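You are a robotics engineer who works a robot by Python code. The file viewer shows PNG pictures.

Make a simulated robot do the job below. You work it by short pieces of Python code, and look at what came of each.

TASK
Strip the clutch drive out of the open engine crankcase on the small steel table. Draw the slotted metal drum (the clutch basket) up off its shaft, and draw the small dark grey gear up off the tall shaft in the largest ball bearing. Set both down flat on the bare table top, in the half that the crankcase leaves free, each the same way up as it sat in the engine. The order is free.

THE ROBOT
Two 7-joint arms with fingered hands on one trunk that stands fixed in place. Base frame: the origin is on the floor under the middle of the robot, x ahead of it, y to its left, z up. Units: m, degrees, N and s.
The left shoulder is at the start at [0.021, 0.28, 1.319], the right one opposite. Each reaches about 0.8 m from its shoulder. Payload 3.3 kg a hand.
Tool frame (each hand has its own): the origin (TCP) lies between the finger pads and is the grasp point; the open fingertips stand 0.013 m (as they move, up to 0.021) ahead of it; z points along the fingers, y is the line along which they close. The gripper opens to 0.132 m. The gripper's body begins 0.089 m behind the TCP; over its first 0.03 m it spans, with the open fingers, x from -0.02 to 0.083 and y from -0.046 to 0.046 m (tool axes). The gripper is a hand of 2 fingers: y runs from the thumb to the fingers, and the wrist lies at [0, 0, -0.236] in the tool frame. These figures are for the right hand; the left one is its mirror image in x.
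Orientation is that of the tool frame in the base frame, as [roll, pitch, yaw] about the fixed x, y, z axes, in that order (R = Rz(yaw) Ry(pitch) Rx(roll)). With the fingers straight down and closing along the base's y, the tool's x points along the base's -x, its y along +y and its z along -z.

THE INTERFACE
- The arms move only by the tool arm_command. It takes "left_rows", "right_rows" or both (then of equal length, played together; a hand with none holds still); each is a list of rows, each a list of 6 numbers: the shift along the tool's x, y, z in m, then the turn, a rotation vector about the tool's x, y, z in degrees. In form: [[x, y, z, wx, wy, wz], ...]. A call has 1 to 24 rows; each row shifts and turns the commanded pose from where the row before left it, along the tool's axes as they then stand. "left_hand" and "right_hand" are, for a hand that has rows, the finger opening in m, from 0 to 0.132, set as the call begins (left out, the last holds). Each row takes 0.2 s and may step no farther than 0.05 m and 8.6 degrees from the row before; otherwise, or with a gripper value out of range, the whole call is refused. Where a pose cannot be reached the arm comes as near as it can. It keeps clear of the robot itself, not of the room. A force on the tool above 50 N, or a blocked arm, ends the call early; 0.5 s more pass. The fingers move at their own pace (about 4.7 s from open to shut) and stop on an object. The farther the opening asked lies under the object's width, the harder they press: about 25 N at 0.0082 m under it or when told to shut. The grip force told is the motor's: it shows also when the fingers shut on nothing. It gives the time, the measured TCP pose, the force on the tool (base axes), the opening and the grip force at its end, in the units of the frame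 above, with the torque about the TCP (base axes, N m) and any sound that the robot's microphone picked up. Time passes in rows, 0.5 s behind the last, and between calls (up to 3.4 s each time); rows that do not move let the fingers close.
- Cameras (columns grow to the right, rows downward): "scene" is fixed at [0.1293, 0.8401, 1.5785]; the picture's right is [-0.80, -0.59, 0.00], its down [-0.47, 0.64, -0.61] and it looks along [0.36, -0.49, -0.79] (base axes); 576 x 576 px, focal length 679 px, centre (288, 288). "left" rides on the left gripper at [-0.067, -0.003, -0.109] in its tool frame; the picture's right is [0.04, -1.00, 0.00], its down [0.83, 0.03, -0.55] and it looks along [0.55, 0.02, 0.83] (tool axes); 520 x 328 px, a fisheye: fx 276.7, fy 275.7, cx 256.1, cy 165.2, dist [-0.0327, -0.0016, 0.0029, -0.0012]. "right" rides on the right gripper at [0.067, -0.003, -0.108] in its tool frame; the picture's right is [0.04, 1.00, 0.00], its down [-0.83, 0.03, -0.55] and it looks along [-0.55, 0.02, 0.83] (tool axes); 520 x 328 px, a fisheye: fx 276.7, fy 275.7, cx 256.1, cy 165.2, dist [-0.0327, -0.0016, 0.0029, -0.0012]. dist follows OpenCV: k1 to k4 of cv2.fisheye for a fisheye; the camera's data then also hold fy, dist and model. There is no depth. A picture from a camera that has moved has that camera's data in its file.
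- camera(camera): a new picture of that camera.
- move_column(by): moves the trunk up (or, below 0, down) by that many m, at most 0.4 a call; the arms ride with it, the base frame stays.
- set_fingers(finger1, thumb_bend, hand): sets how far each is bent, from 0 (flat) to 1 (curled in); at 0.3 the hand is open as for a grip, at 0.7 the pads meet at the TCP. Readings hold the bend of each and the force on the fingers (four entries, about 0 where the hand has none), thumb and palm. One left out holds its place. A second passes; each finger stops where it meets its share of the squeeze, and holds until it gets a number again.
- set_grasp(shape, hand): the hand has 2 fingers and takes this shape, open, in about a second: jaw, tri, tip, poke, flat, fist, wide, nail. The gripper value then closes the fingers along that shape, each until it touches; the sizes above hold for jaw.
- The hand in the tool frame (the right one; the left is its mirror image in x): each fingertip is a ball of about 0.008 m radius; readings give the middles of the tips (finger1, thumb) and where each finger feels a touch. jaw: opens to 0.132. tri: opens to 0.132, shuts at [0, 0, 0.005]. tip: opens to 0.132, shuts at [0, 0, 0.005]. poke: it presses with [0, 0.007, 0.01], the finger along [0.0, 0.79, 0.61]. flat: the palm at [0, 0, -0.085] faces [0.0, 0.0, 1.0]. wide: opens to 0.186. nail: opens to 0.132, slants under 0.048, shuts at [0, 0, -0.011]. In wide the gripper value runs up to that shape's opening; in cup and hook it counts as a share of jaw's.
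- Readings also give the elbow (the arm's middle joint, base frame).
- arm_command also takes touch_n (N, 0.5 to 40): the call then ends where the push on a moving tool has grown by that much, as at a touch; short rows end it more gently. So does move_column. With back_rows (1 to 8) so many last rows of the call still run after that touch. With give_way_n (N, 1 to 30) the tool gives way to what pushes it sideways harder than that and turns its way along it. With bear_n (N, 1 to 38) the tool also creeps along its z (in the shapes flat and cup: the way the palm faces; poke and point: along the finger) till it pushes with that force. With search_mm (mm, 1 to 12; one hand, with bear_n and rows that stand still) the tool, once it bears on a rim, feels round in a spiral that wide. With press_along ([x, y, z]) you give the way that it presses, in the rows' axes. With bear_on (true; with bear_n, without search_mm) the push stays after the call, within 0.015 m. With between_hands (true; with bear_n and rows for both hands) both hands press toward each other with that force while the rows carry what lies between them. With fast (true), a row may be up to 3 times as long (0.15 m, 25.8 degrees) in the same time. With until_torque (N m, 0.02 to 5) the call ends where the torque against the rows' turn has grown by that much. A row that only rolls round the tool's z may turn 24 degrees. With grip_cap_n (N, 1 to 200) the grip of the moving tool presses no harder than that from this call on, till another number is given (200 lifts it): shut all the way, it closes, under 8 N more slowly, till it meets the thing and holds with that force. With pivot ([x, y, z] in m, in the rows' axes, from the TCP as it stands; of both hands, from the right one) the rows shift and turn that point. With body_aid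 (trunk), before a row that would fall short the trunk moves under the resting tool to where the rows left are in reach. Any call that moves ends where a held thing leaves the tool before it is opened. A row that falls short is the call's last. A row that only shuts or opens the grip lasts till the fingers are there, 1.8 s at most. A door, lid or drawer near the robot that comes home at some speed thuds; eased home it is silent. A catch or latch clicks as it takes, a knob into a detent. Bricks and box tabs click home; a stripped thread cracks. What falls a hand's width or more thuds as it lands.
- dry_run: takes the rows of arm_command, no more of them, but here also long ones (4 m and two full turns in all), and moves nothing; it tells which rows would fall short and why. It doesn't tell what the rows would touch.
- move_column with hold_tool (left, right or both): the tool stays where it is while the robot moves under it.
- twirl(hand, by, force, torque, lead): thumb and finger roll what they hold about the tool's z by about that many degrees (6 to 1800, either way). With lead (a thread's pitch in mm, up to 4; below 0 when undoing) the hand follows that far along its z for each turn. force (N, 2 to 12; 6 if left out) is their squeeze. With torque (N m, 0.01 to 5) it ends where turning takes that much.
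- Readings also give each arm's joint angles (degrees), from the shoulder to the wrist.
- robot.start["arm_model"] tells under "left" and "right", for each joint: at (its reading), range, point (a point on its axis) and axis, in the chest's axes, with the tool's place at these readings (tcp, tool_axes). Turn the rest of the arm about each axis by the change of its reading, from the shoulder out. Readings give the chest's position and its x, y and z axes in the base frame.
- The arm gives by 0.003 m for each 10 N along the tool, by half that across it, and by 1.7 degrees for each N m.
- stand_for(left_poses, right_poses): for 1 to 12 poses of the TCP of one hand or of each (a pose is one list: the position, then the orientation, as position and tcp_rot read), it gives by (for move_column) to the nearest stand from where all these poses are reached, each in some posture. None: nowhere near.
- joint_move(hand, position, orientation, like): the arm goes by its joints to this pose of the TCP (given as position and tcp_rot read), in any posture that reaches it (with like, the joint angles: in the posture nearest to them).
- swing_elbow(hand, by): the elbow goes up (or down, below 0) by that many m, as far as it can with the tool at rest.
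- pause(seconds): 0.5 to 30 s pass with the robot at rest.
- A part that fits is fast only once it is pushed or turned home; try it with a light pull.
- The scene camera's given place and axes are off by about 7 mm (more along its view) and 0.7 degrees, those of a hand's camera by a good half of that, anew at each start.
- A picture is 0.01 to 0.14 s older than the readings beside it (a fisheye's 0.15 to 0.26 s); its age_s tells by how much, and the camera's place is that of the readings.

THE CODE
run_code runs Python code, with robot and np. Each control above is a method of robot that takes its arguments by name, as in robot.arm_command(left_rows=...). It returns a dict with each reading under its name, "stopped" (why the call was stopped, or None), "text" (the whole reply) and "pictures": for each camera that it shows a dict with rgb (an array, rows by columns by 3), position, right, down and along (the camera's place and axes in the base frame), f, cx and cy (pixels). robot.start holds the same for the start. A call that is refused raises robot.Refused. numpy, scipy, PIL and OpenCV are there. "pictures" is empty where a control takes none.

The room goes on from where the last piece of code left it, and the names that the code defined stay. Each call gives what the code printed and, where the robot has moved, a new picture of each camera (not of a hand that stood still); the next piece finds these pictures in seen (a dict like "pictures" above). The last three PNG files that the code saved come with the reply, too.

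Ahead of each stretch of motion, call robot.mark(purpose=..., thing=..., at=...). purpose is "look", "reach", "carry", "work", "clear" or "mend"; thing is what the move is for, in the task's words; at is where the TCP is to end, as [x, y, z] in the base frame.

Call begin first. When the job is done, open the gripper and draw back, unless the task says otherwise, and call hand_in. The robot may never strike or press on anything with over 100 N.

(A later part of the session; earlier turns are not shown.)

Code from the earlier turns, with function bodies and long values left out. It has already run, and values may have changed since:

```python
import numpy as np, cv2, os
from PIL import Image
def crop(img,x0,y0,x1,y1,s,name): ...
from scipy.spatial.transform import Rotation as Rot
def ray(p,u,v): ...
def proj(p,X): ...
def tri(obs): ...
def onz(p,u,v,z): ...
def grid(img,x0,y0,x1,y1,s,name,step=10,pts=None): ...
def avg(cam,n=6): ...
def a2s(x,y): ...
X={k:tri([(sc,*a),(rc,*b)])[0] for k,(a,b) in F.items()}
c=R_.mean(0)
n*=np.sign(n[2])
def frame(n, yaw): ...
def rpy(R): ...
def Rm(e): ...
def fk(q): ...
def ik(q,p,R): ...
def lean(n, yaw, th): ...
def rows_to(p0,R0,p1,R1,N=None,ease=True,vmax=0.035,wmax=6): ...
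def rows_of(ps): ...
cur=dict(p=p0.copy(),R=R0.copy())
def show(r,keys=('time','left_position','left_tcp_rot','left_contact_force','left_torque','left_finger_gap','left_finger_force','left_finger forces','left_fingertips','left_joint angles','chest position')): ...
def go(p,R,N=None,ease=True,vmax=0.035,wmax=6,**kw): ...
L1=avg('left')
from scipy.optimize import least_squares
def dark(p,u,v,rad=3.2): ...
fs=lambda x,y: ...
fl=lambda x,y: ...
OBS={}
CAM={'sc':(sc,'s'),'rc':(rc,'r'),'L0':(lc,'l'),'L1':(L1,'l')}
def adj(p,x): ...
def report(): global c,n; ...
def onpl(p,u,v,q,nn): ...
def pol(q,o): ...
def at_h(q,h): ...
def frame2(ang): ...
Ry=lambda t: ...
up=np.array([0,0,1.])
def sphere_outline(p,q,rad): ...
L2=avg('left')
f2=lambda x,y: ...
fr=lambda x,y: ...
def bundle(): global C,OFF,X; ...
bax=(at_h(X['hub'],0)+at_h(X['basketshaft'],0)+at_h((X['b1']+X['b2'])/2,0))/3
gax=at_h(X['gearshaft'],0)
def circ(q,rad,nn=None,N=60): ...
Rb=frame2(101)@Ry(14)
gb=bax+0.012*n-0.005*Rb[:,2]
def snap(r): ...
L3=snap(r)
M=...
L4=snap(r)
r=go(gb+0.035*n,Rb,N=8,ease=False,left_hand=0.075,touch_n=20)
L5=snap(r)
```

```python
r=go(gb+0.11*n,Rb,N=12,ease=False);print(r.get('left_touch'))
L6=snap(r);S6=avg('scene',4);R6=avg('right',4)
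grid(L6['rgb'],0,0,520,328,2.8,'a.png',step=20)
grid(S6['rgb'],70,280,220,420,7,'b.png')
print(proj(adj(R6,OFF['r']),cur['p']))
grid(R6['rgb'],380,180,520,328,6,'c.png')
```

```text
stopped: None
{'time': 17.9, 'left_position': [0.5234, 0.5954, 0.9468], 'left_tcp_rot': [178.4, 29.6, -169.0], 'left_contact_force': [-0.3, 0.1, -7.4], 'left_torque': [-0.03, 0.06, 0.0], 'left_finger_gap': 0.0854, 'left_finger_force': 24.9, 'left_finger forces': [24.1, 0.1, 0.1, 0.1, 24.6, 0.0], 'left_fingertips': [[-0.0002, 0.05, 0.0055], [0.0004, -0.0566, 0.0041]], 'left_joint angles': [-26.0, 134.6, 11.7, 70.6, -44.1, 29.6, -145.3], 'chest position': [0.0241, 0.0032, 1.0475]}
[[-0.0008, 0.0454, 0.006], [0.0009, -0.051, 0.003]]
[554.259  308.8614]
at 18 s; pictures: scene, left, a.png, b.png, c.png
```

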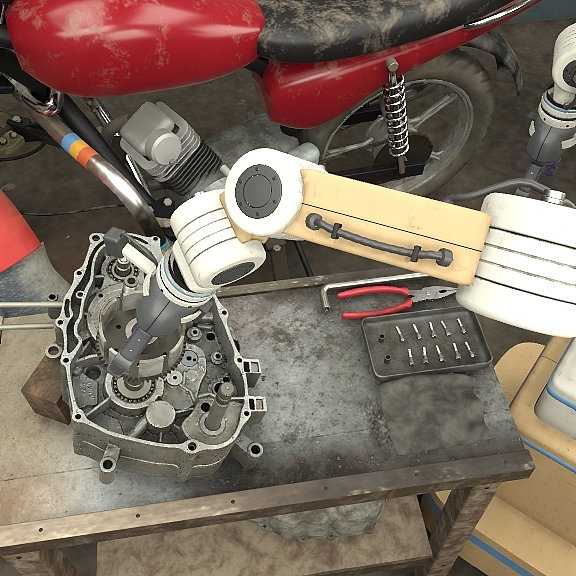

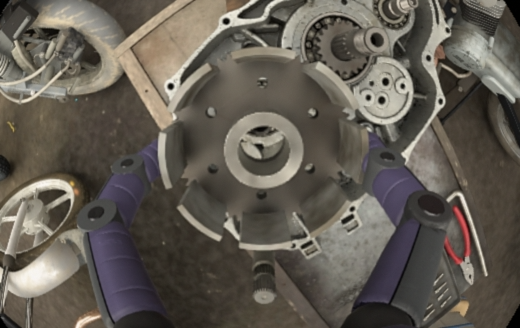

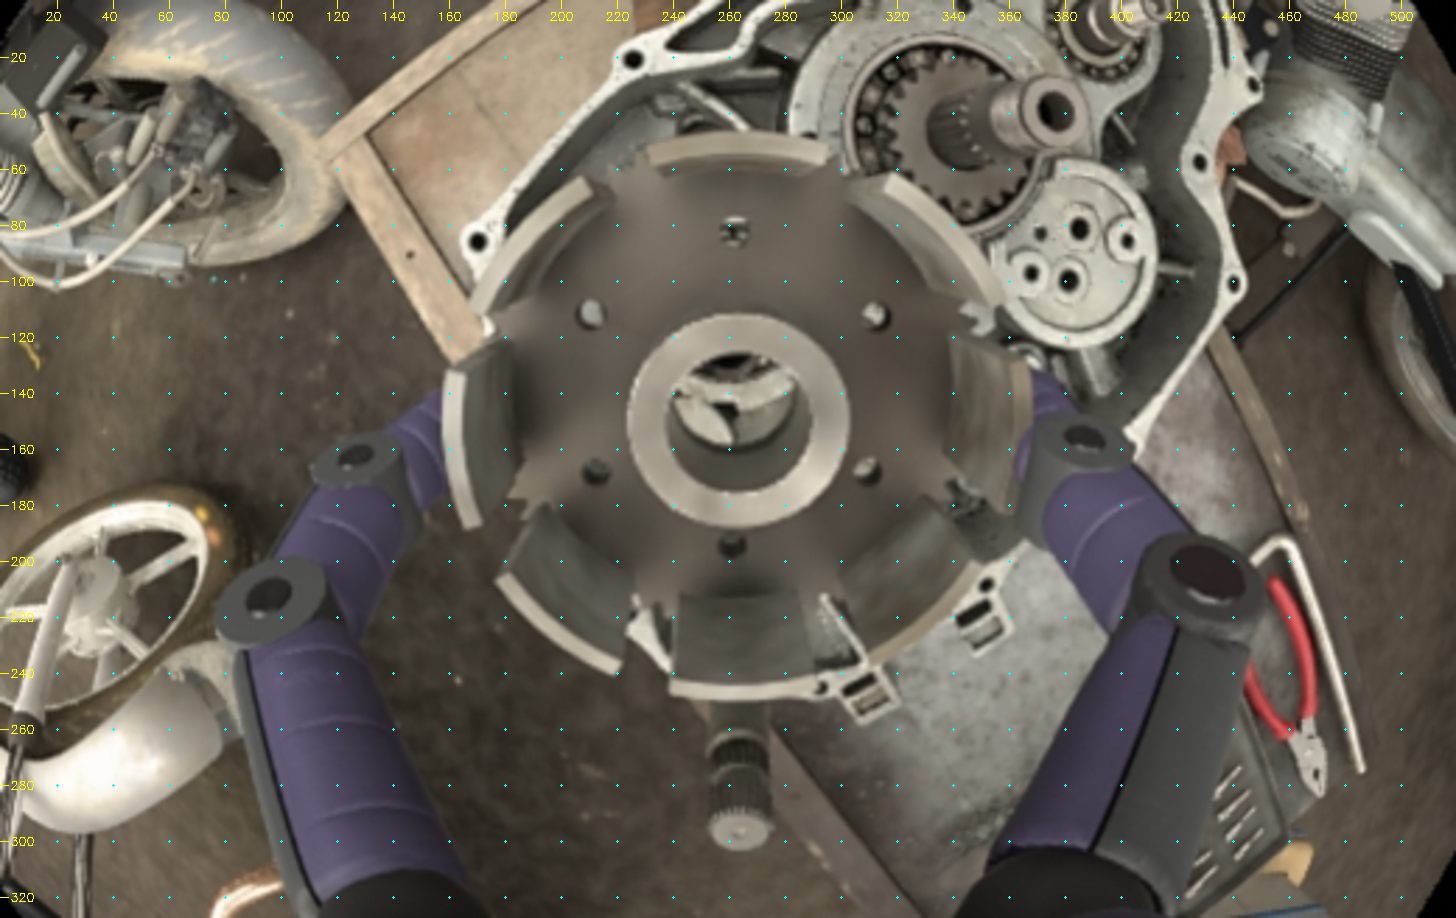

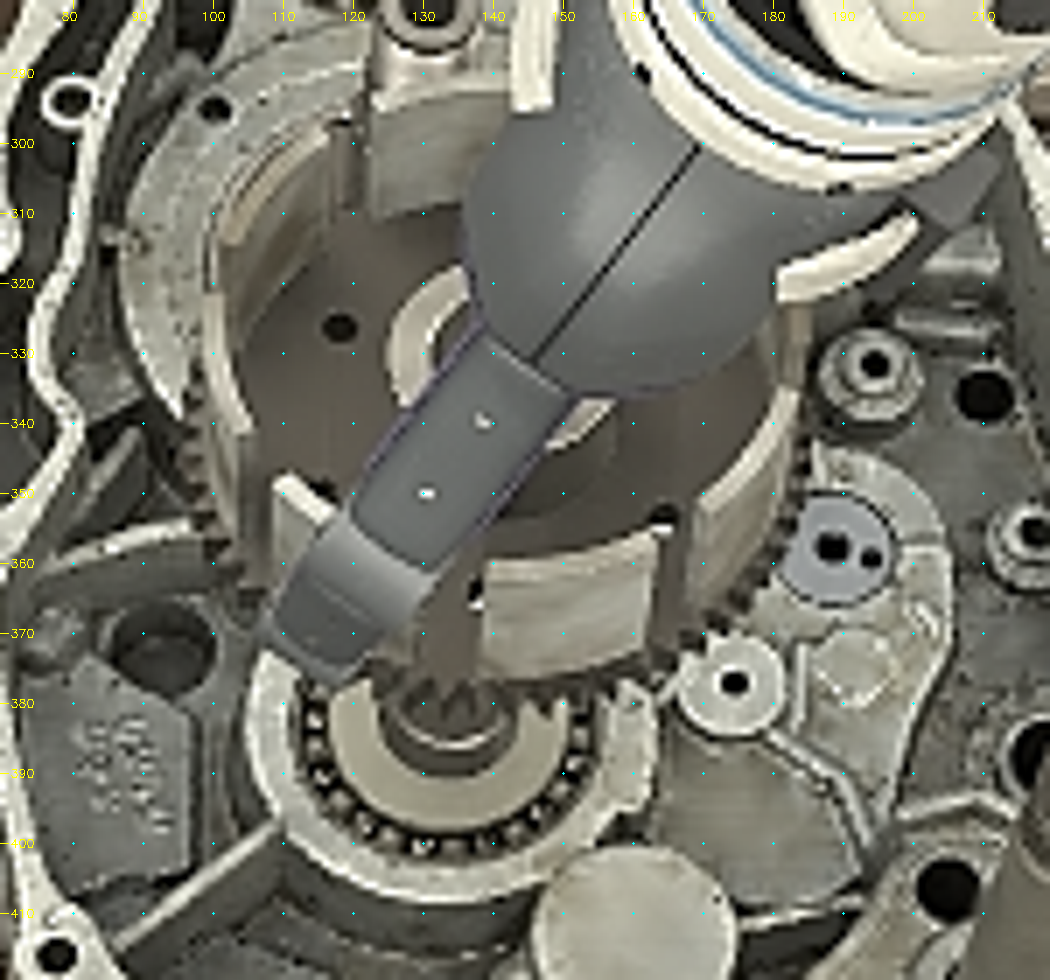

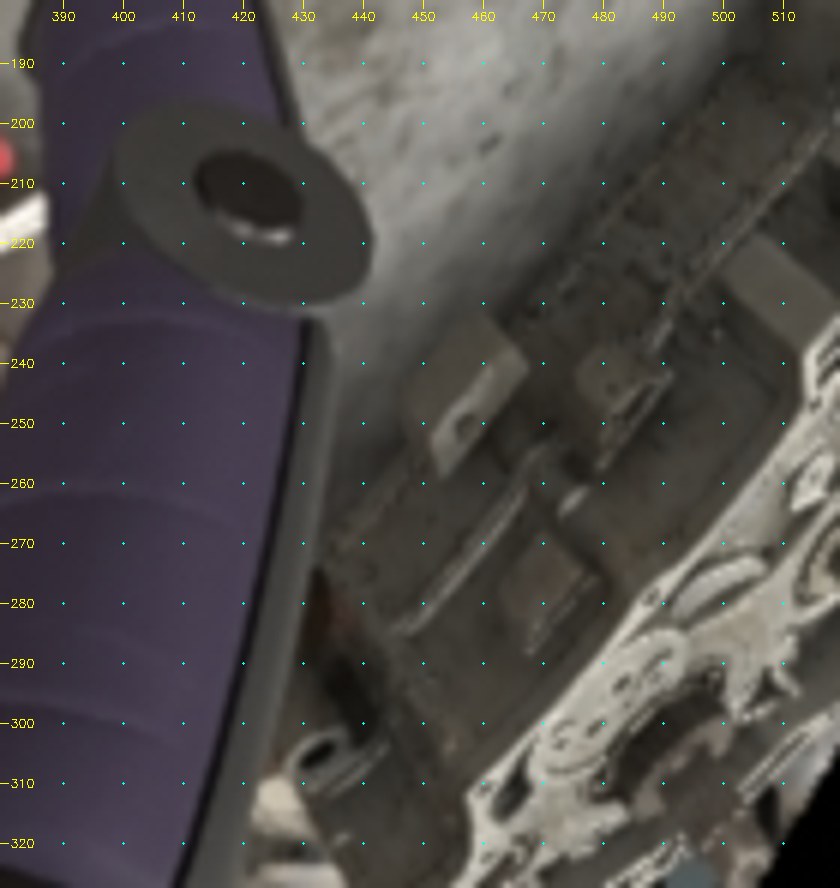

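```python
def ortho(p,z):
    xs=np.arange(0.75,0.1,-0.001);ys=np.arange(0.72,0.05,-0.001)
    G=np.stack(np.meshgrid(xs,ys,indexing='ij'),-1);G=np.concatenate([G,np.full(G.shape[:2]+(1,),z)],-1)
    uv=proj(p,G.reshape(-1,3)).reshape(G.shape[:2]+(2,)).astype(np.float32)
    return cv2.remap(p['rgb'],uv[...,0],uv[...,1],cv2.INTER_CUBIC)
o2p=lambda q:(int(round((0.72-q[1])*1000)),int(round((0.75-q[0])*1000)))
# table height by texture match
mask=np.zeros(ortho(C['sc'],.66).shape[:2],np.uint8);cv2.circle(mask,o2p((.41,.37)),55,1,-1)
def hp(im):
    g=im.astype(np.float32).mean(2);return cv2.GaussianBlur(g,(0,0),2)-cv2.GaussianBlur(g,(0,0),8)
for a,b in(('sc','L1'),('sc','rc'),('L1','R2')):
    zs=np.arange(.645,.68,.001);cc=[np.corrcoef(hp(ortho(C[a],z))[mask>0],hp(ortho(C[b],z))[mask>0])[0,1] for z in zs];print(a,b,zs[np.argmax(cc)],max(cc))
PB=np.array([0.385,0.41]);PG=np.array([0.462,0.335])
ims=[]
for k in('sc','L1'):
    im=ortho(C[k],.662).copy()
    for kk in X:
        if kk.startswith('rim') or kk in('lug','kick'):cv2.circle(im,o2p(X[kk]),3,(255,0,0),-1)
    for uv in[fl(470,928),fl(530,912),fl(668,862),fl(728,846)]:cv2.circle(im,o2p(onpl(C['L1'],*uv,c-0.003*n,n)),3,(255,0,255),-1);print(onpl(C['L1'],*uv,c-0.003*n,n))
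    cv2.circle(im,o2p(PB),56,(0,255,0),1);cv2.circle(im,o2p(PG),27,(0,255,0),1)
    for x in np.arange(.2,.75,.1):
        for y in np.arange(.1,.71,.1):cv2.drawMarker(im,o2p((x,y)),(255,255,0),0,6);cv2.putText(im,'%.1f,%.1f'%(x,y),o2p((x,y)),0,.3,(255,255,0))
    ims.append(im)
Image.fromarray(np.concatenate(ims,1)).save('a.png')
# basket pose in the hand from its holes, hub and wall corners
def basket_fit(Lp,holes,hubc,corn):
    a=adj(Lp,OFF['l']);tp,tR=Lp['tcp']
    def model(x):
        R=tR@Ry(-14)@Rot.from_rotvec(x[3:6]).as_matrix()
        P_=[[-.0323*np.cos(t),-.0323*np.sin(t),x[6]] for t in np.radians(np.arange(0,360,60))+x[7]]+[[0,0,0]]
        for k in range(4):
            for s in(-1,1):
                t=np.radians(90*k)+s*x[8];P_.append([-.0463*np.cos(t),-.0463*np.sin(t),x[9]])
        return np.array(P_)@R.T+tp+tR@x[:3],R
    ob=np.array([f2(*q) for q in holes+[hubc]+corn])
    s=least_squares(lambda x:(proj(a,model(x)[0])-ob).ravel(),[0,0,.005,0,0,0,.021,0,.29,-.015])
    print(s.x,np.degrees(s.x[3:6]),np.abs(s.fun).max());return s.x
xb=basket_fit(L6,[(734,231),(876,316),(866,471),(731,546),(596,471),(590,315)],(738,420),[(651,158),(826,155),(1019,364),(1003,510),(818,688),(670,688),(472,527),(455,372)])
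```

```text
sc L1 0.658 0.9654066372757287
sc rc 0.658 0.8777050858612173
L1 R2 0.659 0.8573434975947996
[0.4073 0.5232 0.7759]
[0.4186 0.511  0.778 ]
[0.4474 0.4853 0.7837]
[0.4584 0.4733 0.7858]
[0.4073 0.5232 0.7759]
[0.4186 0.511  0.778 ]
[0.4474 0.4853 0.7837]
[0.4584 0.4733 0.7858]
[-0.0002  0.0001  0.0058 -0.0344  0.0446  0.0194  0.0201  0.0226  0.2816
 -0.0157] [-1.9711  2.5543  1.1104] 1.6350044157250352
at 18 s; pictures: a.png
```

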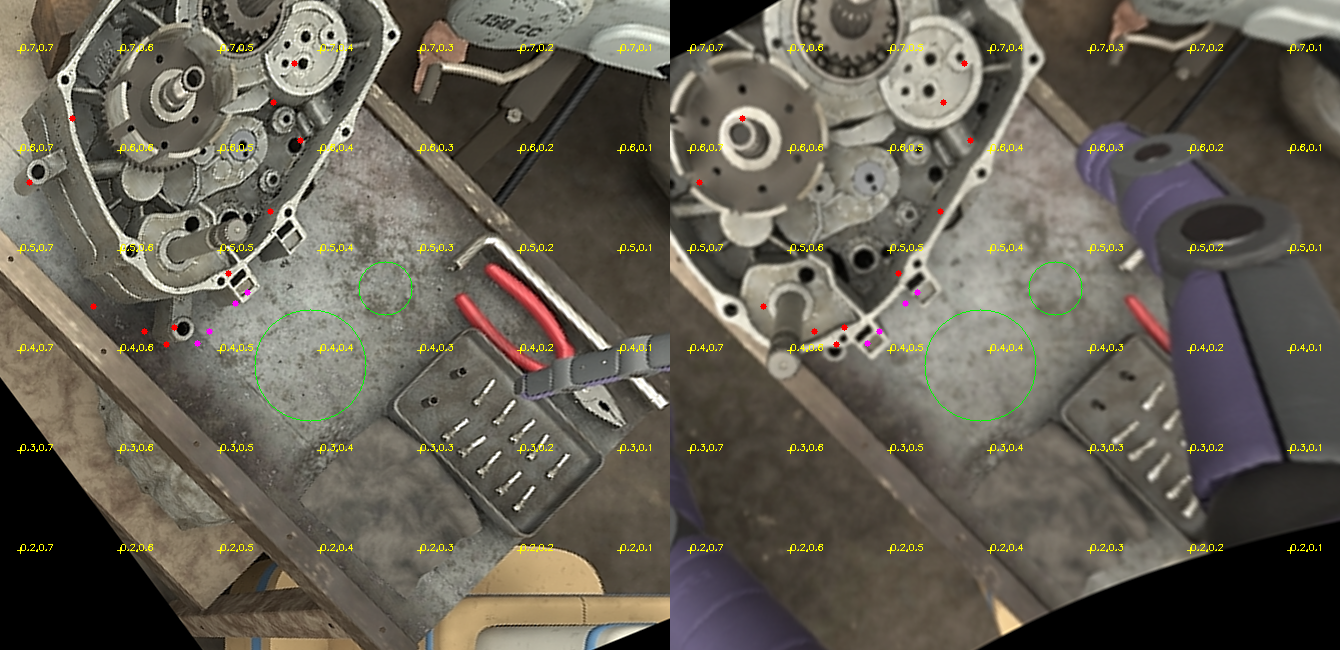

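```python
PB=np.array([0.383,0.408])
Rin=Ry(-14)@Rot.from_rotvec(xb[3:6]).as_matrix()
Rp=frame(up,25)@Rin.T
def curve(ctrl,R0_,R1_,N,r0=0,r1=1):
    from math import comb
    ctrl=np.array(ctrl);m=len(ctrl)-1;t=np.linspace(0,1,400)
    B=sum(np.outer(comb(m,i)*t**i*(1-t)**(m-i),ctrl[i]) for i in range(m+1))
    L=np.r_[0,np.cumsum(np.linalg.norm(np.diff(B,axis=0),axis=1))];L/=L[-1]
    s=np.linspace(0,1,N+1);sm=lambda s:s*s*(3-2*s);rv=Rot.from_matrix(R0_.T@R1_).as_rotvec()
    return [(np.array([np.interp(sm(u),L,B[:,k]) for k in range(3)]),R0_@Rot.from_rotvec(rv*sm(np.clip((u-r0)/(r1-r0),0,1))).as_matrix()) for u in s]
path=curve([cur['p'],[.495,.48,.965],[.40,.40,.95],[*PB,.86],[*PB,.722]],cur['R'],Rp,22,0,.85)
def segd(p,a,b):
    t=np.clip((p-a)@(b-a)/((b-a)@(b-a)),0,1);return np.linalg.norm(p-a-np.outer(t,b-a),axis=1).min()
obst={'kick':(X['kick'],X['kick']-.12*n),'crank':(X['gearshaft'],gax),'main':(X['basketshaft'],bax),'ears':(np.array([.4073,.5232,.776]),np.array([.4584,.4733,.786])),'rim':(X['rim2'],X['rim7'])}
for p,R in path[::2]:
    Rz=R@Rin;pts=np.concatenate([circ(p+d*Rz[:,2],rr,-Rz[:,2]) for d in(-.01,.015,.04) for rr in(0,.03,.057)]+[[p+R@np.array([0,s*.07,z]) for s in(1,-1) for z in(0,-.04)]])
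    print(p,{k:round(segd(pts,*v),3) for k,v in obst.items()})
print(robot.dry_run(left_rows=rows_of(path+[(np.array([*PB,.69]),Rp)]))['text'])
print(np.abs(np.array(rows_of(path))).max(0))
```

```text
[0.5228 0.596  0.948 ] {'kick': np.float64(0.057), 'crank': np.float64(0.047), 'main': np.float64(0.032), 'ears': np.float64(0.143), 'rim': np.float64(0.12)}
[0.5204 0.5869 0.9493] {'kick': np.float64(0.053), 'crank': np.float64(0.044), 'main': np.float64(0.036), 'ears': np.float64(0.139), 'rim': np.float64(0.116)}
[0.5124 0.5624 0.9519] {'kick': np.float64(0.045), 'crank': np.float64(0.042), 'main': np.float64(0.041), 'ears': np.float64(0.129), 'rim': np.float64(0.108)}
[0.4964 0.5271 0.9533] {'kick': np.float64(0.04), 'crank': np.float64(0.054), 'main': np.float64(0.05), 'ears': np.float64(0.12), 'rim': np.float64(0.105)}
[0.4714 0.4865 0.9486] {'kick': np.float64(0.048), 'crank': np.float64(0.087), 'main': np.float64(0.083), 'ears': np.float64(0.119), 'rim': np.float64(0.104)}
[0.4396 0.448  0.9305] {'kick': np.float64(0.07), 'crank': np.float64(0.133), 'main': np.float64(0.126), 'ears': np.float64(0.107), 'rim': np.float64(0.094)}
[0.4102 0.4215 0.8927] {'kick': np.float64(0.096), 'crank': np.float64(0.175), 'main': np.float64(0.166), 'ears': np.float64(0.071), 'rim': np.float64(0.072)}
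[0.393  0.4107 0.8435] {'kick': np.float64(0.115), 'crank': np.float64(0.203), 'main': np.float64(0.188), 'ears': np.float64(0.038), 'rim': np.float64(0.06)}
[0.3858 0.4081 0.7962] {'kick': np.float64(0.126), 'crank': np.float64(0.223), 'main': np.float64(0.204), 'ears': np.float64(0.04), 'rim': np.float64(0.069)}
[0.3835 0.4079 0.7574] {'kick': np.float64(0.133), 'crank': np.float64(0.236), 'main': np.float64(0.215), 'ears': np.float64(0.045), 'rim': np.float64(0.075)}
[0.383  0.408  0.7315] {'kick': np.float64(0.139), 'crank': np.float64(0.245), 'main': np.float64(0.223), 'ears': np.float64(0.06), 'rim': np.float64(0.088)}
[0.383 0.408 0.722] {'kick': np.float64(0.142), 'crank': np.float64(0.249), 'main': np.float64(0.227), 'ears': np.float64(0.067), 'rim': np.float64(0.094)}
every row is in reach
left fingertips at the last pose, as now bent (base frame): [[0.364, 0.454, 0.683], [0.41, 0.359, 0.686]]
[0.0249 0.0163 0.0216 0.2067 1.0441 1.1599]
at 18 s; pictures: scene
```

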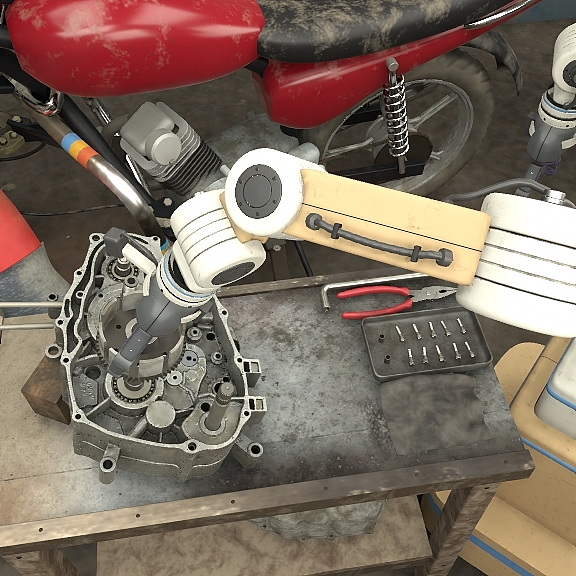

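```python
def run(path,**kw):
    r=robot.arm_command(left_rows=rows_of(path),**kw)
    if r['stopped']: cur['p']=np.array(r['left_position']);cur['R']=Rm(r['left_tcp_rot'])
    else: cur['p']=path[-1][0].copy();cur['R']=path[-1][1].copy()
    show(r);return r
robot.mark(purpose='carry',thing='clutch basket',at=[float(PB[0]),float(PB[1]),0.693])
r=run(path);print(cur['p'],rpy(cur['R']))
L7=snap(r);S7=avg('scene',4);R7=avg('right',4)
grid(L7['rgb'],0,0,520,328,2.8,'a.png',step=20)
grid(S7['rgb'],240,300,420,470,6,'b.png')
grid(R7['rgb'],420,130,520,260,8,'c.png',pts=proj(adj(R7,OFF['r']),circ(np.array([*PB,.658]),.054,up)))
```

```text
stopped: None
{'time': 22.6, 'left_position': [0.383, 0.4081, 0.7203], 'left_tcp_rot': [-178.0, 16.6, -153.5], 'left_contact_force': [0.8, -0.3, -6.8], 'left_torque': [0.02, 0.08, 0.01], 'left_finger_gap': 0.0853, 'left_finger_force': 25.0, 'left_finger forces': [24.1, 0.0, 0.0, 0.1, 24.2, 0.0], 'left_fingertips': [[-0.0002, 0.05, 0.0055], [0.0004, -0.0566, 0.0041]], 'left_joint angles': [-45.6, 131.1, 21.6, 123.4, -43.9, -13.9, -93.8], 'chest position': [0.0226, 0.0025, 1.0485]}
[0.383 0.408 0.722] [-177.9189   16.5258 -153.3412]
at 23 s; pictures: scene, left, a.png, b.png, c.png
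```

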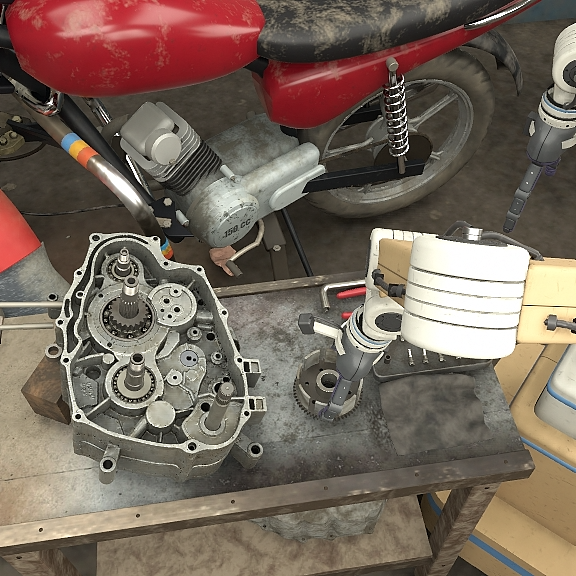

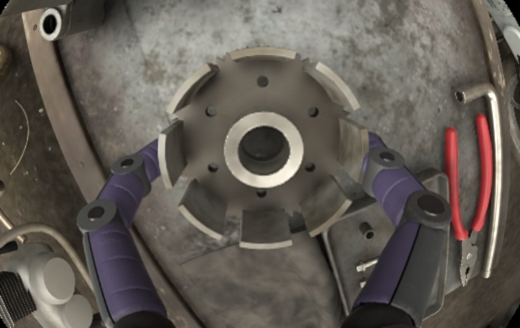

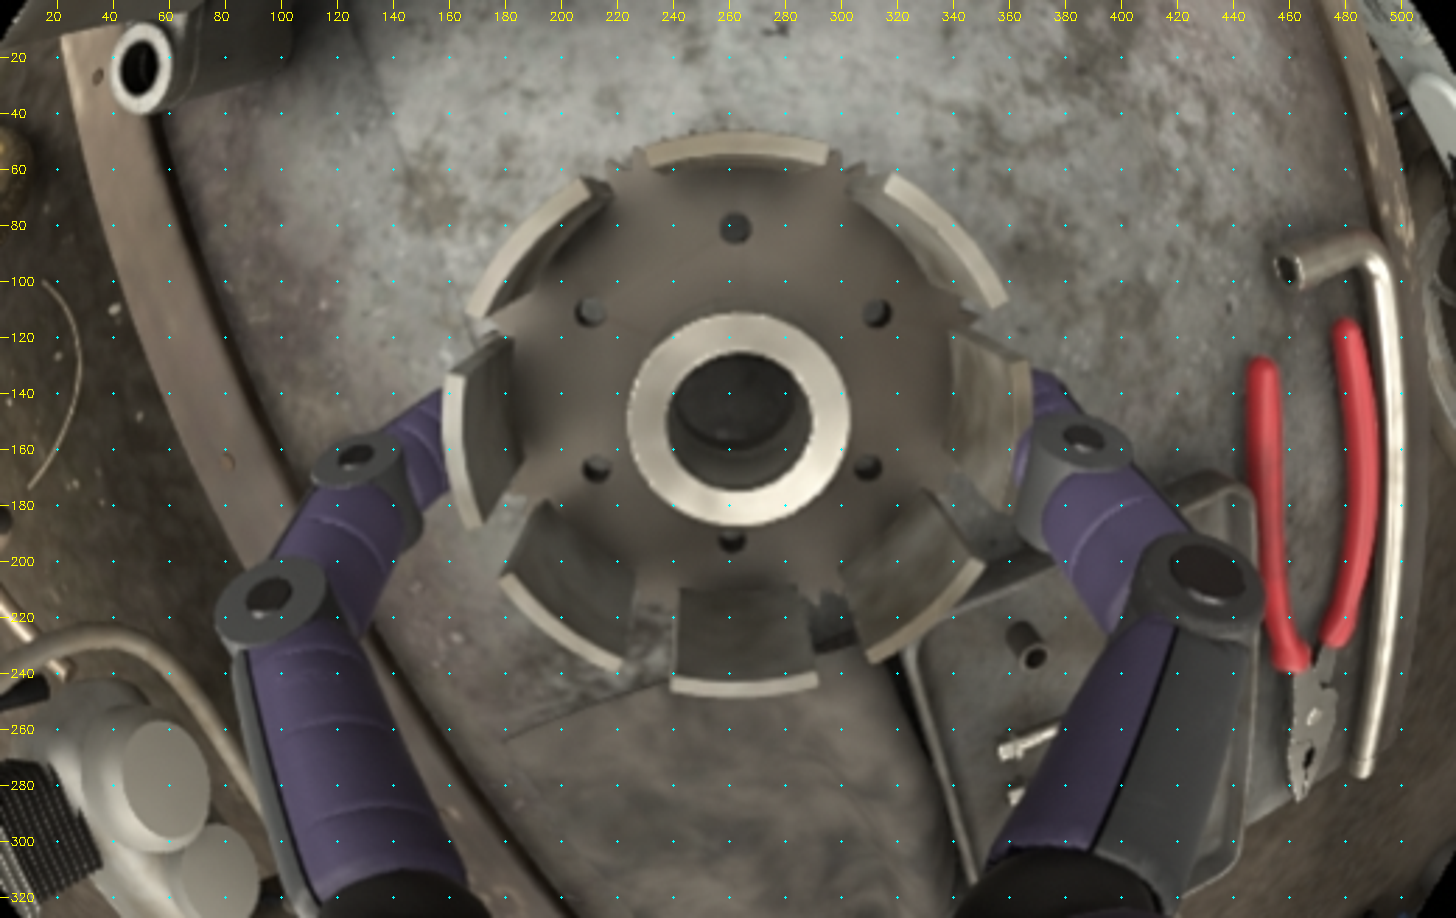

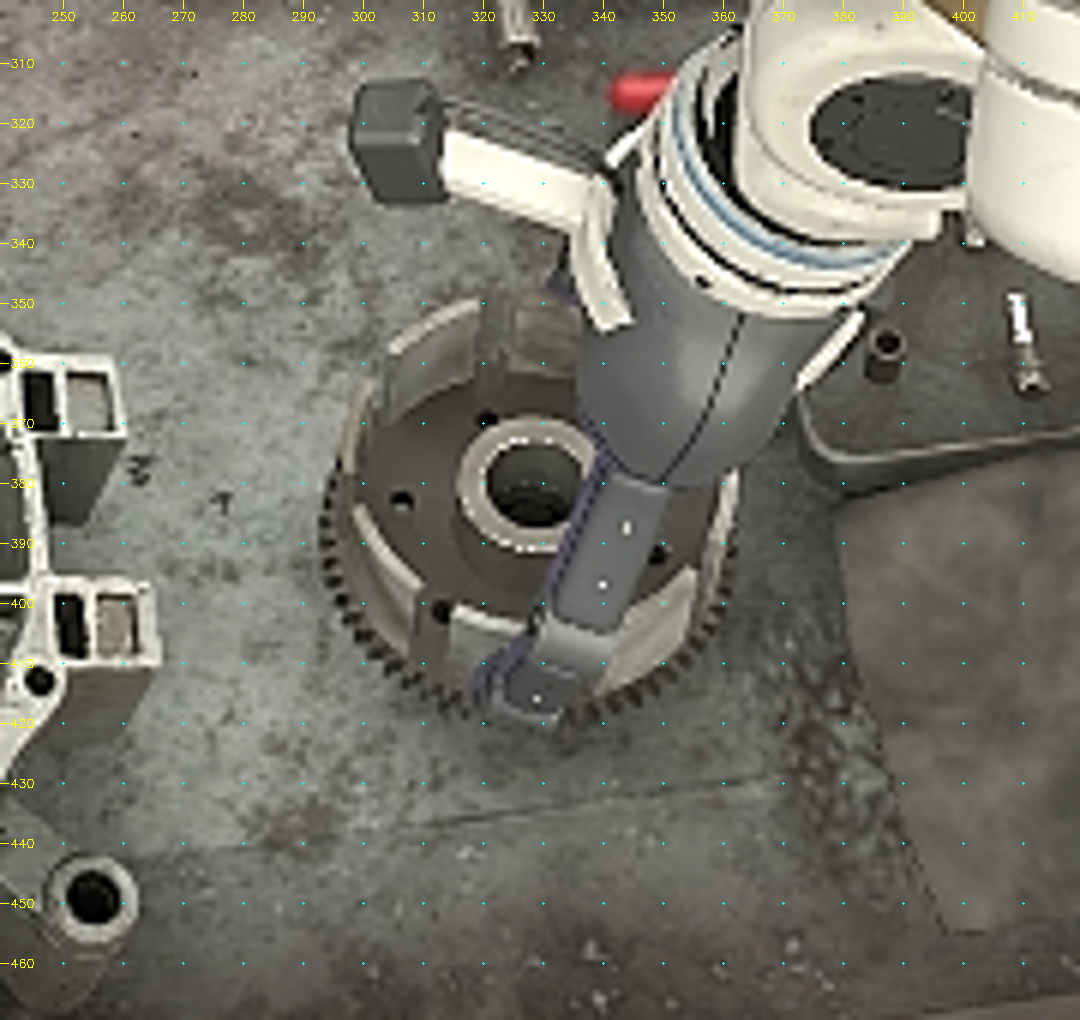

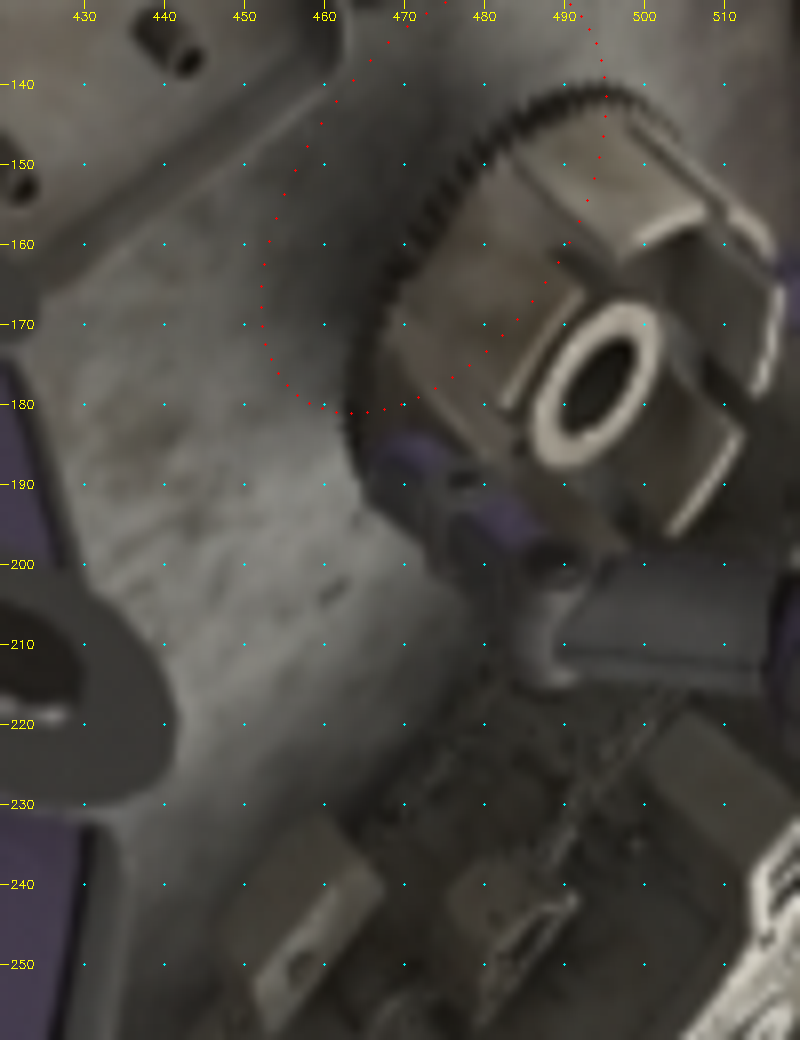

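```python
xb=basket_fit(L7,[(735,228),(877,313),(867,467),(731,540),(597,468),(590,312)],(738,419),[(649,158),(826,155),(1019,364),(1003,510),(818,686),(670,686),(472,527),(455,376)])
Rin=Ry(-14)@Rot.from_rotvec(xb[3:6]).as_matrix();Rp2=frame(up,25)@Rin.T
rv=Rot.from_matrix(Rp.T@Rp2).as_rotvec();print(np.degrees(rv))
zs=np.r_[.722,.717,.712,.707,.702,np.arange(.699,.672,-.002)]
path=[(np.array([*PB,z]),Rp@Rot.from_rotvec(rv*min(1,i/4)).as_matrix()) for i,z in enumerate(zs)]
r=run(path,touch_n=6);print(r['text'][:600])
```

```text
[-0.0017 -0.0025  0.0044 -0.028   0.0226  0.0165  0.0204  0.025   0.2811
 -0.0157] [-1.6032  1.2957  0.9436] 1.6694326516087301
[-0.3283  1.2577  0.24  ]
stopped: stopped in row 12 (left hand): the force on the tool changed by as much as was asked; the commanded pose now lies on the row's line, as far along as the tool got
{'time': 25.4, 'left_position': [0.3827, 0.4085, 0.6898], 'left_tcp_rot': [-178.2, 15.1, -153.4], 'left_contact_force': [0.3, 0.1, -6.3], 'left_torque': [-0.04, 0.02, -0.05], 'left_finger_gap': 0.0853, 'left_finger_force': 24.9, 'left_finger forces': [24.2, 0.0, 0.0, 0.1, 24.1, 0.0], 'left_fingertips': [[-0.0002, 0.05, 0.0055], [0.0004, -0.0566, 0.0041]], 'left_joint angles': [-52.1, 132.1, 21.8, 119.6, -40.2, -14.9, -95.5], 'chest position': [0.0225, 0.0024, 1.0484]}
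time: 25.4
left_position: [0.3827, 0.4085, 0.6898]
left_tcp_rot: [-178.2, 15.1, -153.4]
left_contact_force: [0.3, 0.1, -6.3]
left_torque: [-0.04, 0.02, -0.05]
left_finger_gap: 0.0853
left_finger_force: 24.9
left_shape: jaw
left_bend: [0.45, 0.43]
left_finger forces: [24.2, 0.0, 0.0, 0.1, 24.1, 0.0]
left_fingertips: [[-0.0002, 0.05, 0.0055], [0.0004, -0.0566, 0.0041]]
left_touch: [[-0.001, 0.045, 0.0064], [-0.0012, -0.0507, 0.0031]]
left_joint angles: [-52.1, 132.1, 21.8, 119.6, -40.2, -14.9, -95.5]
left_elbow: [0.2234, 0.4889, 1.1378]
right_position: [0.2818, 0.0286, 0.8566]
right_tcp_rot: [-1
at 25 s; pictures: scene, left
```

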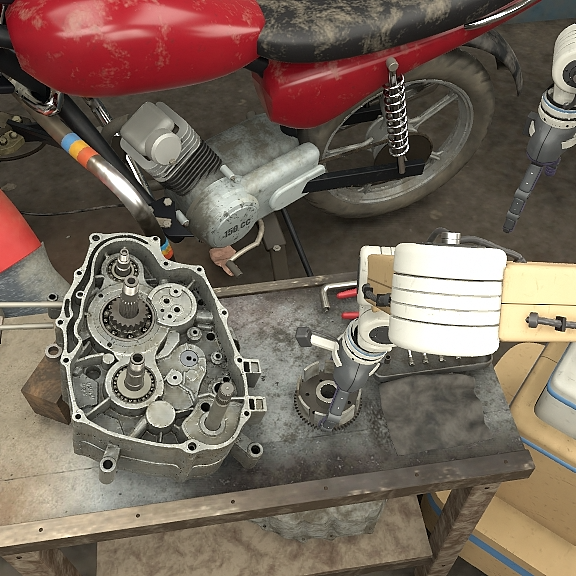

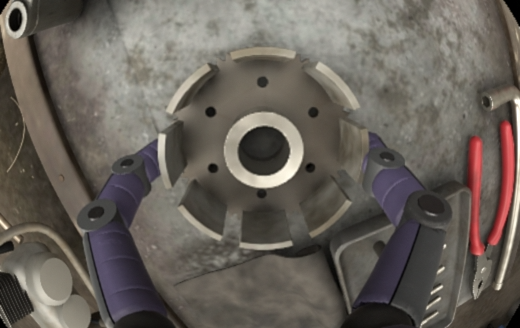

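```python
r=go(cur['p']-0.0022*up,cur['R'],N=2,ease=False)
if r['left_contact_force'][2]>-3.5:
    robot.mark(purpose='clear',thing='clutch basket',at=[float(v) for v in cur['p']])
    r=robot.arm_command(left_rows=[[0]*6],left_hand=0.116);show(r)
L8=snap(r)
grid(L8['rgb'],0,0,520,328,2.8,'a.png',step=20)
```

```text
stopped: None
{'time': 26.1, 'left_position': [0.3844, 0.4076, 0.6906], 'left_tcp_rot': [-178.2, 15.2, -153.4], 'left_contact_force': [0.0, 0.9, 0.4], 'left_torque': [-0.06, -0.02, 0.0], 'left_finger_gap': 0.0853, 'left_finger_force': 25.1, 'left_finger forces': [24.4, 0.1, 0.1, 0.0, 23.4, 0.0], 'left_fingertips': [[-0.0002, 0.05, 0.0055], [0.0004, -0.0566, 0.0041]], 'left_joint angles': [-52.4, 132.2, 21.9, 119.5, -40.0, -15.0, -95.5], 'chest position': [0.0225, 0.0019, 1.0489]}
stopped: None
{'time': 27.7, 'left_position': [0.3845, 0.4081, 0.6903], 'left_tcp_rot': [-178.3, 15.2, -153.5], 'left_contact_force': [-0.1, 0.2, 0.0], 'left_torque': [-0.02, 0.0, 0.04], 'left_finger_gap': 0.1165, 'left_finger_force': 0.2, 'left_finger forces': [0.0, 0.1, 0.0, 0.0, 0.0, 0.1], 'left_fingertips': [[0.0001, 0.0663, 0.0048], [-0.0003, -0.0674, 0.0041]], 'left_joint angles': [-52.4, 132.3, 21.9, 119.4, -40.0, -15.0, -95.6], 'chest position': [0.0226, 0.0018, 1.0488]}
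at 28 s; pictures: scene, left, a.png
```

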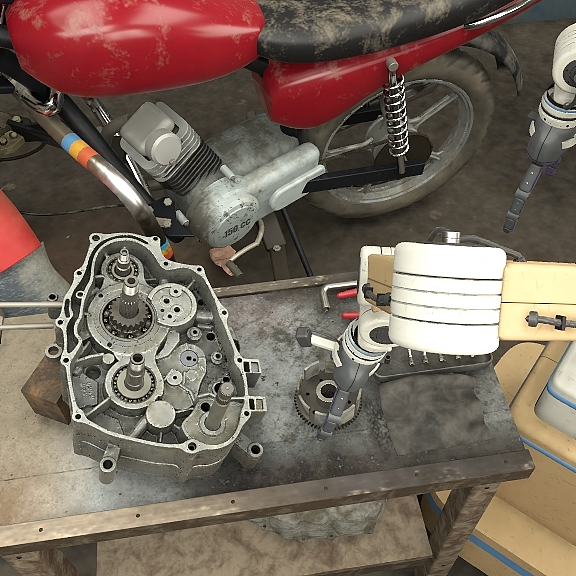

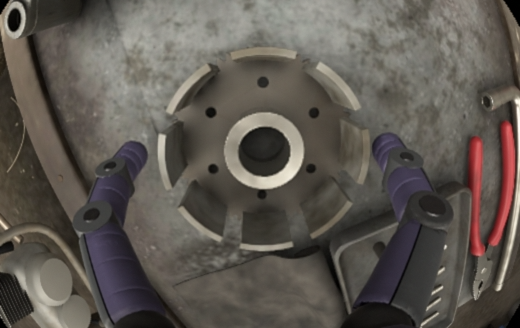

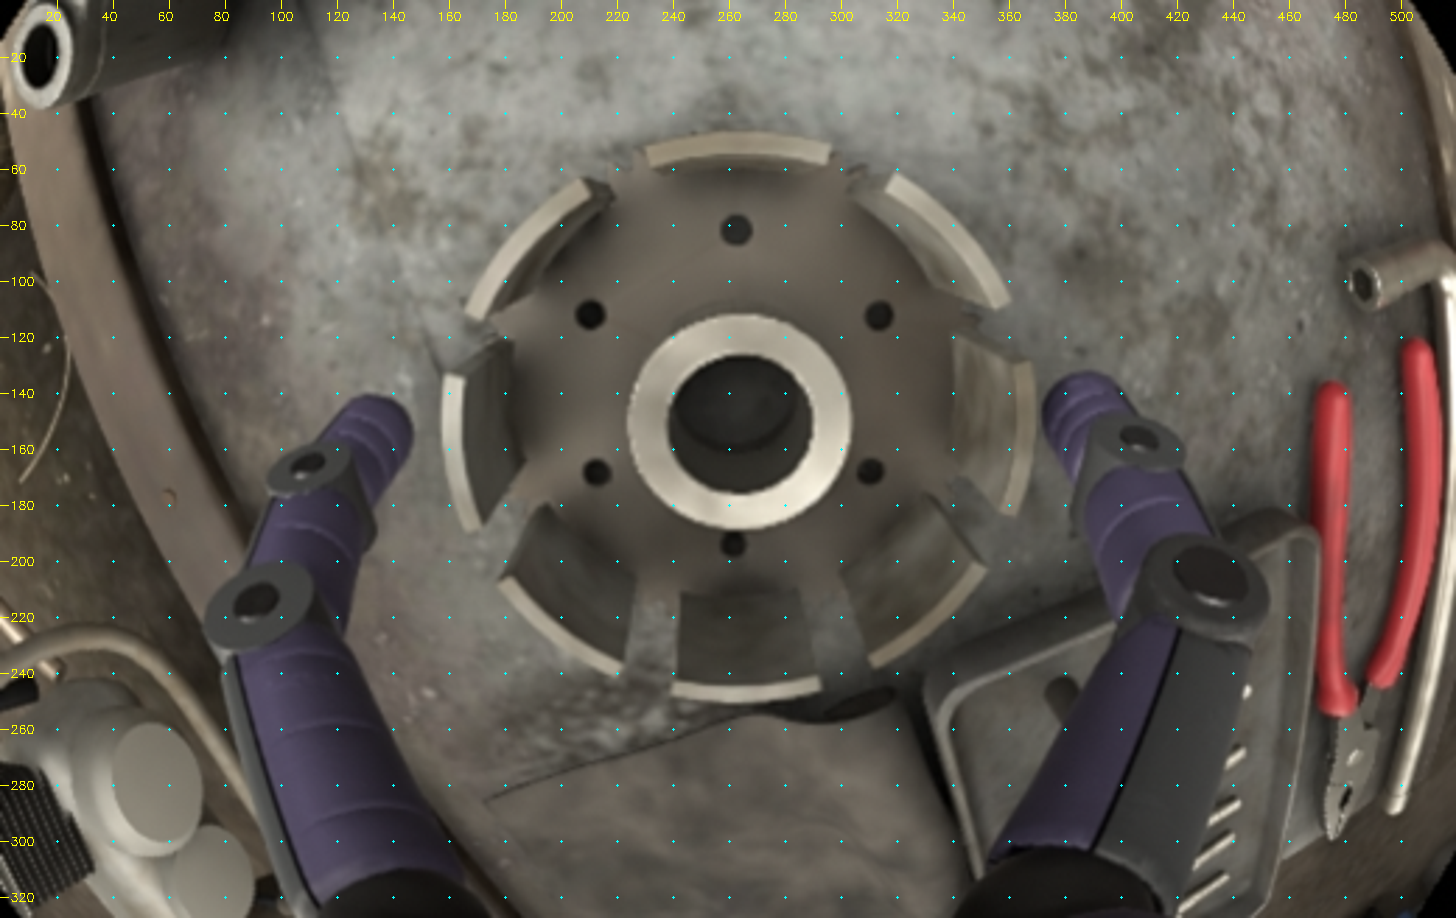

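```python
def addview(name,Lp,pts):
    CAM[name]=(Lp,'l')
    for k,(x,y,rad) in pts.items():OBS[k][name]=dark(Lp,*f2(x,y),rad) if rad else f2(x,y)
OBS['bh']={'L1':dark(L1,*fl(627,72),3.2),'L2':dark(L2,*f2(803,134),4.5)}
addview('L3',L3,{'rim4':(316,284,7),'rim6':(577,817,0),'rim2':(1297,582,0),'rim7':(1436,348,0),'rim8':(1411,174,0),'blue':(1029,515,6),'p1':(1258,262,7),'p2':(1240,341,7),'p3':(1208,267,5),'p4':(1197,330,5.5),'bh':(862,103,6.5),'gearshaft':(1393,68,0),'basketshaft':(729,525,0)})
addview('L5',L5,{'rim4':(383,265,6),'rim6':(596,741,0),'rim2':(1057,704,0),'rim3':(1239,532,0),'rim7':(1367,324,0),'rim8':(1337,168,0),'p1':(1193,248,6.5),'p2':(1178,317,6.5),'p3':(1146,253,4.5),'p4':(1136,307,5),'bh':(843,118,5.5),'gearshaft':(1250,77,0)})
bundle();report();E=frame(n,0);ex,ey=-E[:,0],E[:,1]
gax=at_h(X['gearshaft'],0);print(gax)
M=np.concatenate([circ(gax+.0*n,.026),circ(gax-.015*n,.026),circ(gax+.0*n,.013),circ(gax-.02*n,.036)])
grid(L3['rgb'],310,0,460,110,8,'a.png',pts=proj(C['L3'],M))
S8=avg('scene');R8=avg('right')
grid(S8['rgb'],85,245,200,360,9,'b.png',pts=proj(C['sc'],M))
grid(R8['rgb'],450,260,520,328,12,'c.png',pts=proj(adj(R8,OFF['r']),M[:120]))
```

```text
1006.7994308950393 {'s': array([ 0.0028,  0.002 , -0.0135,  0.0038, -0.0106,  0.0017]), 'r': array([ 0.0028, -0.0034,  0.0064, -0.0068,  0.007 ,  0.0027]), 'l': array([-0.0017,  0.0006, -0.0018, -0.0117, -0.0001, -0.0036])} [[ 0.      0.     -0.      0.0001 -0.0002  0.    ]
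 [ 0.0001  0.0002  0.0001 -0.0007  0.0005 -0.0001]
 [ 0.0001  0.0002  0.0001 -0.0004  0.0001  0.0001]
 [-0.0006 -0.0015 -0.0004  0.0006 -0.0007  0.0011]
 [ 0.0004  0.     -0.0001 -0.0003  0.0007 -0.0008]
 [ 0.     -0.0003  0.0001  0.0004 -0.0002  0.0002]
 [ 0.001   0.0002 -0.0008 -0.0008  0.0003  0.0011]
 [-0.0002  0.0002  0.0018  0.0008 -0.0001 -0.0021]] [-0.4826  0.1279 -0.8489  0.5371]
sd [0.0006 0.0005 0.0008 0.0025 0.0025 0.0018]
rim2 {'sc': 0.1, 'L1': 0.4, 'rc': 0.1, 'L2': 0.5, 'L3': 99.1, 'L5': 0.6}
gearshaft {'sc': 1.1, 'L1': 0.3, 'L2': 0.4, 'L3': 0.2, 'L5': 1.1}
bal {'sc': 1.1, 'L1': 0.8}
hexend {'sc': 0.4, 'rc': 0.8, 'L0': 0.1, 'L2': 0.1, 'R2': 0.3}
bolt {'sc': 0.4, 'rc': 0.3, 'L1': 0.8, 'R2': 0.7}
[-0.2634 -0.0785  0.9615] 15.95509568902571 [ 0.0004 -0.0001 -0.0003 -0.0004 -0.     -0.     -0.0001  0.0002  0.0004]
rim1 [0.423  0.5468 0.7847] 0.0004
rim2 [0.478  0.4928 0.7947] -0.0001
rim3 [0.54   0.4505 0.8081] -0.0003
rim4 [0.568  0.6925 0.8354] -0.0004
rim6 [0.4444 0.628  0.7967] -0.0
rim7 [0.6106 0.4211 0.8254] -0.0
rim8 [0.6489 0.4483 0.838 ] -0.0001
rim9 [0.6878 0.4271 0.8472] 0.0002
blue [0.5428 0.5271 0.7825] -0.0316
p1 [0.6153 0.4877 0.8161] -0.0154
p2 [0.596  0.4878 0.8109] -0.0153
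p3 [0.6096 0.5026 0.8148] -0.0162
p4 [0.5941 0.5043 0.8148] -0.0123
p5 [0.6158 0.4677 0.8176] -0.0125
boss [0.562  0.4916 0.7887] -0.028
b1 [0.5904 0.613  0.8265] -0.0086
b2 [0.5291 0.6032 0.8083] -0.0092
b3 [0.5492 0.5781 0.8111] -0.0099
lug2 [0.5172 0.7059 0.7871] -0.0345
basketshaft [0.5432 0.6026 0.8792] 0.0553
gearshaft [0.6118 0.536  0.9128] 0.0748
kick [0.4191 0.5764 0.8973] 0.1075
hub [0.5541 0.6055 0.8376] 0.0122
b4 [0.5394 0.6329 0.8151] -0.0078
bal [0.6782 0.4908 0.8805] 0.0298
plierhole [0.3431 0.1242 0.6695] -0.0561
pliertip [0.3234 0.1045 0.6683] -0.0505
hexend [0.3436 0.0645 0.6707] -0.0504
handle1 [0.4829 0.235  0.6651] -0.1058
handle2 [0.454  0.2648 0.6653] -0.1004
dowel1 [0.3758 0.2668 0.6748] -0.0708
dowel2 [0.3474 0.295  0.6746] -0.0657
bolt [0.3464 0.2486 0.6682] -0.0679
bolt2 [0.242  0.2094 0.6691] -0.0365
lug [0.4064 0.5546 0.7116] -0.0661
rim5 [0.6322 0.6494 0.8503] 0.0004
bh [0.6227 0.5906 0.8232] -0.0186
[0.6314 0.5418 0.8409]
at 28 s; pictures: a.png, b.png, c.png
```

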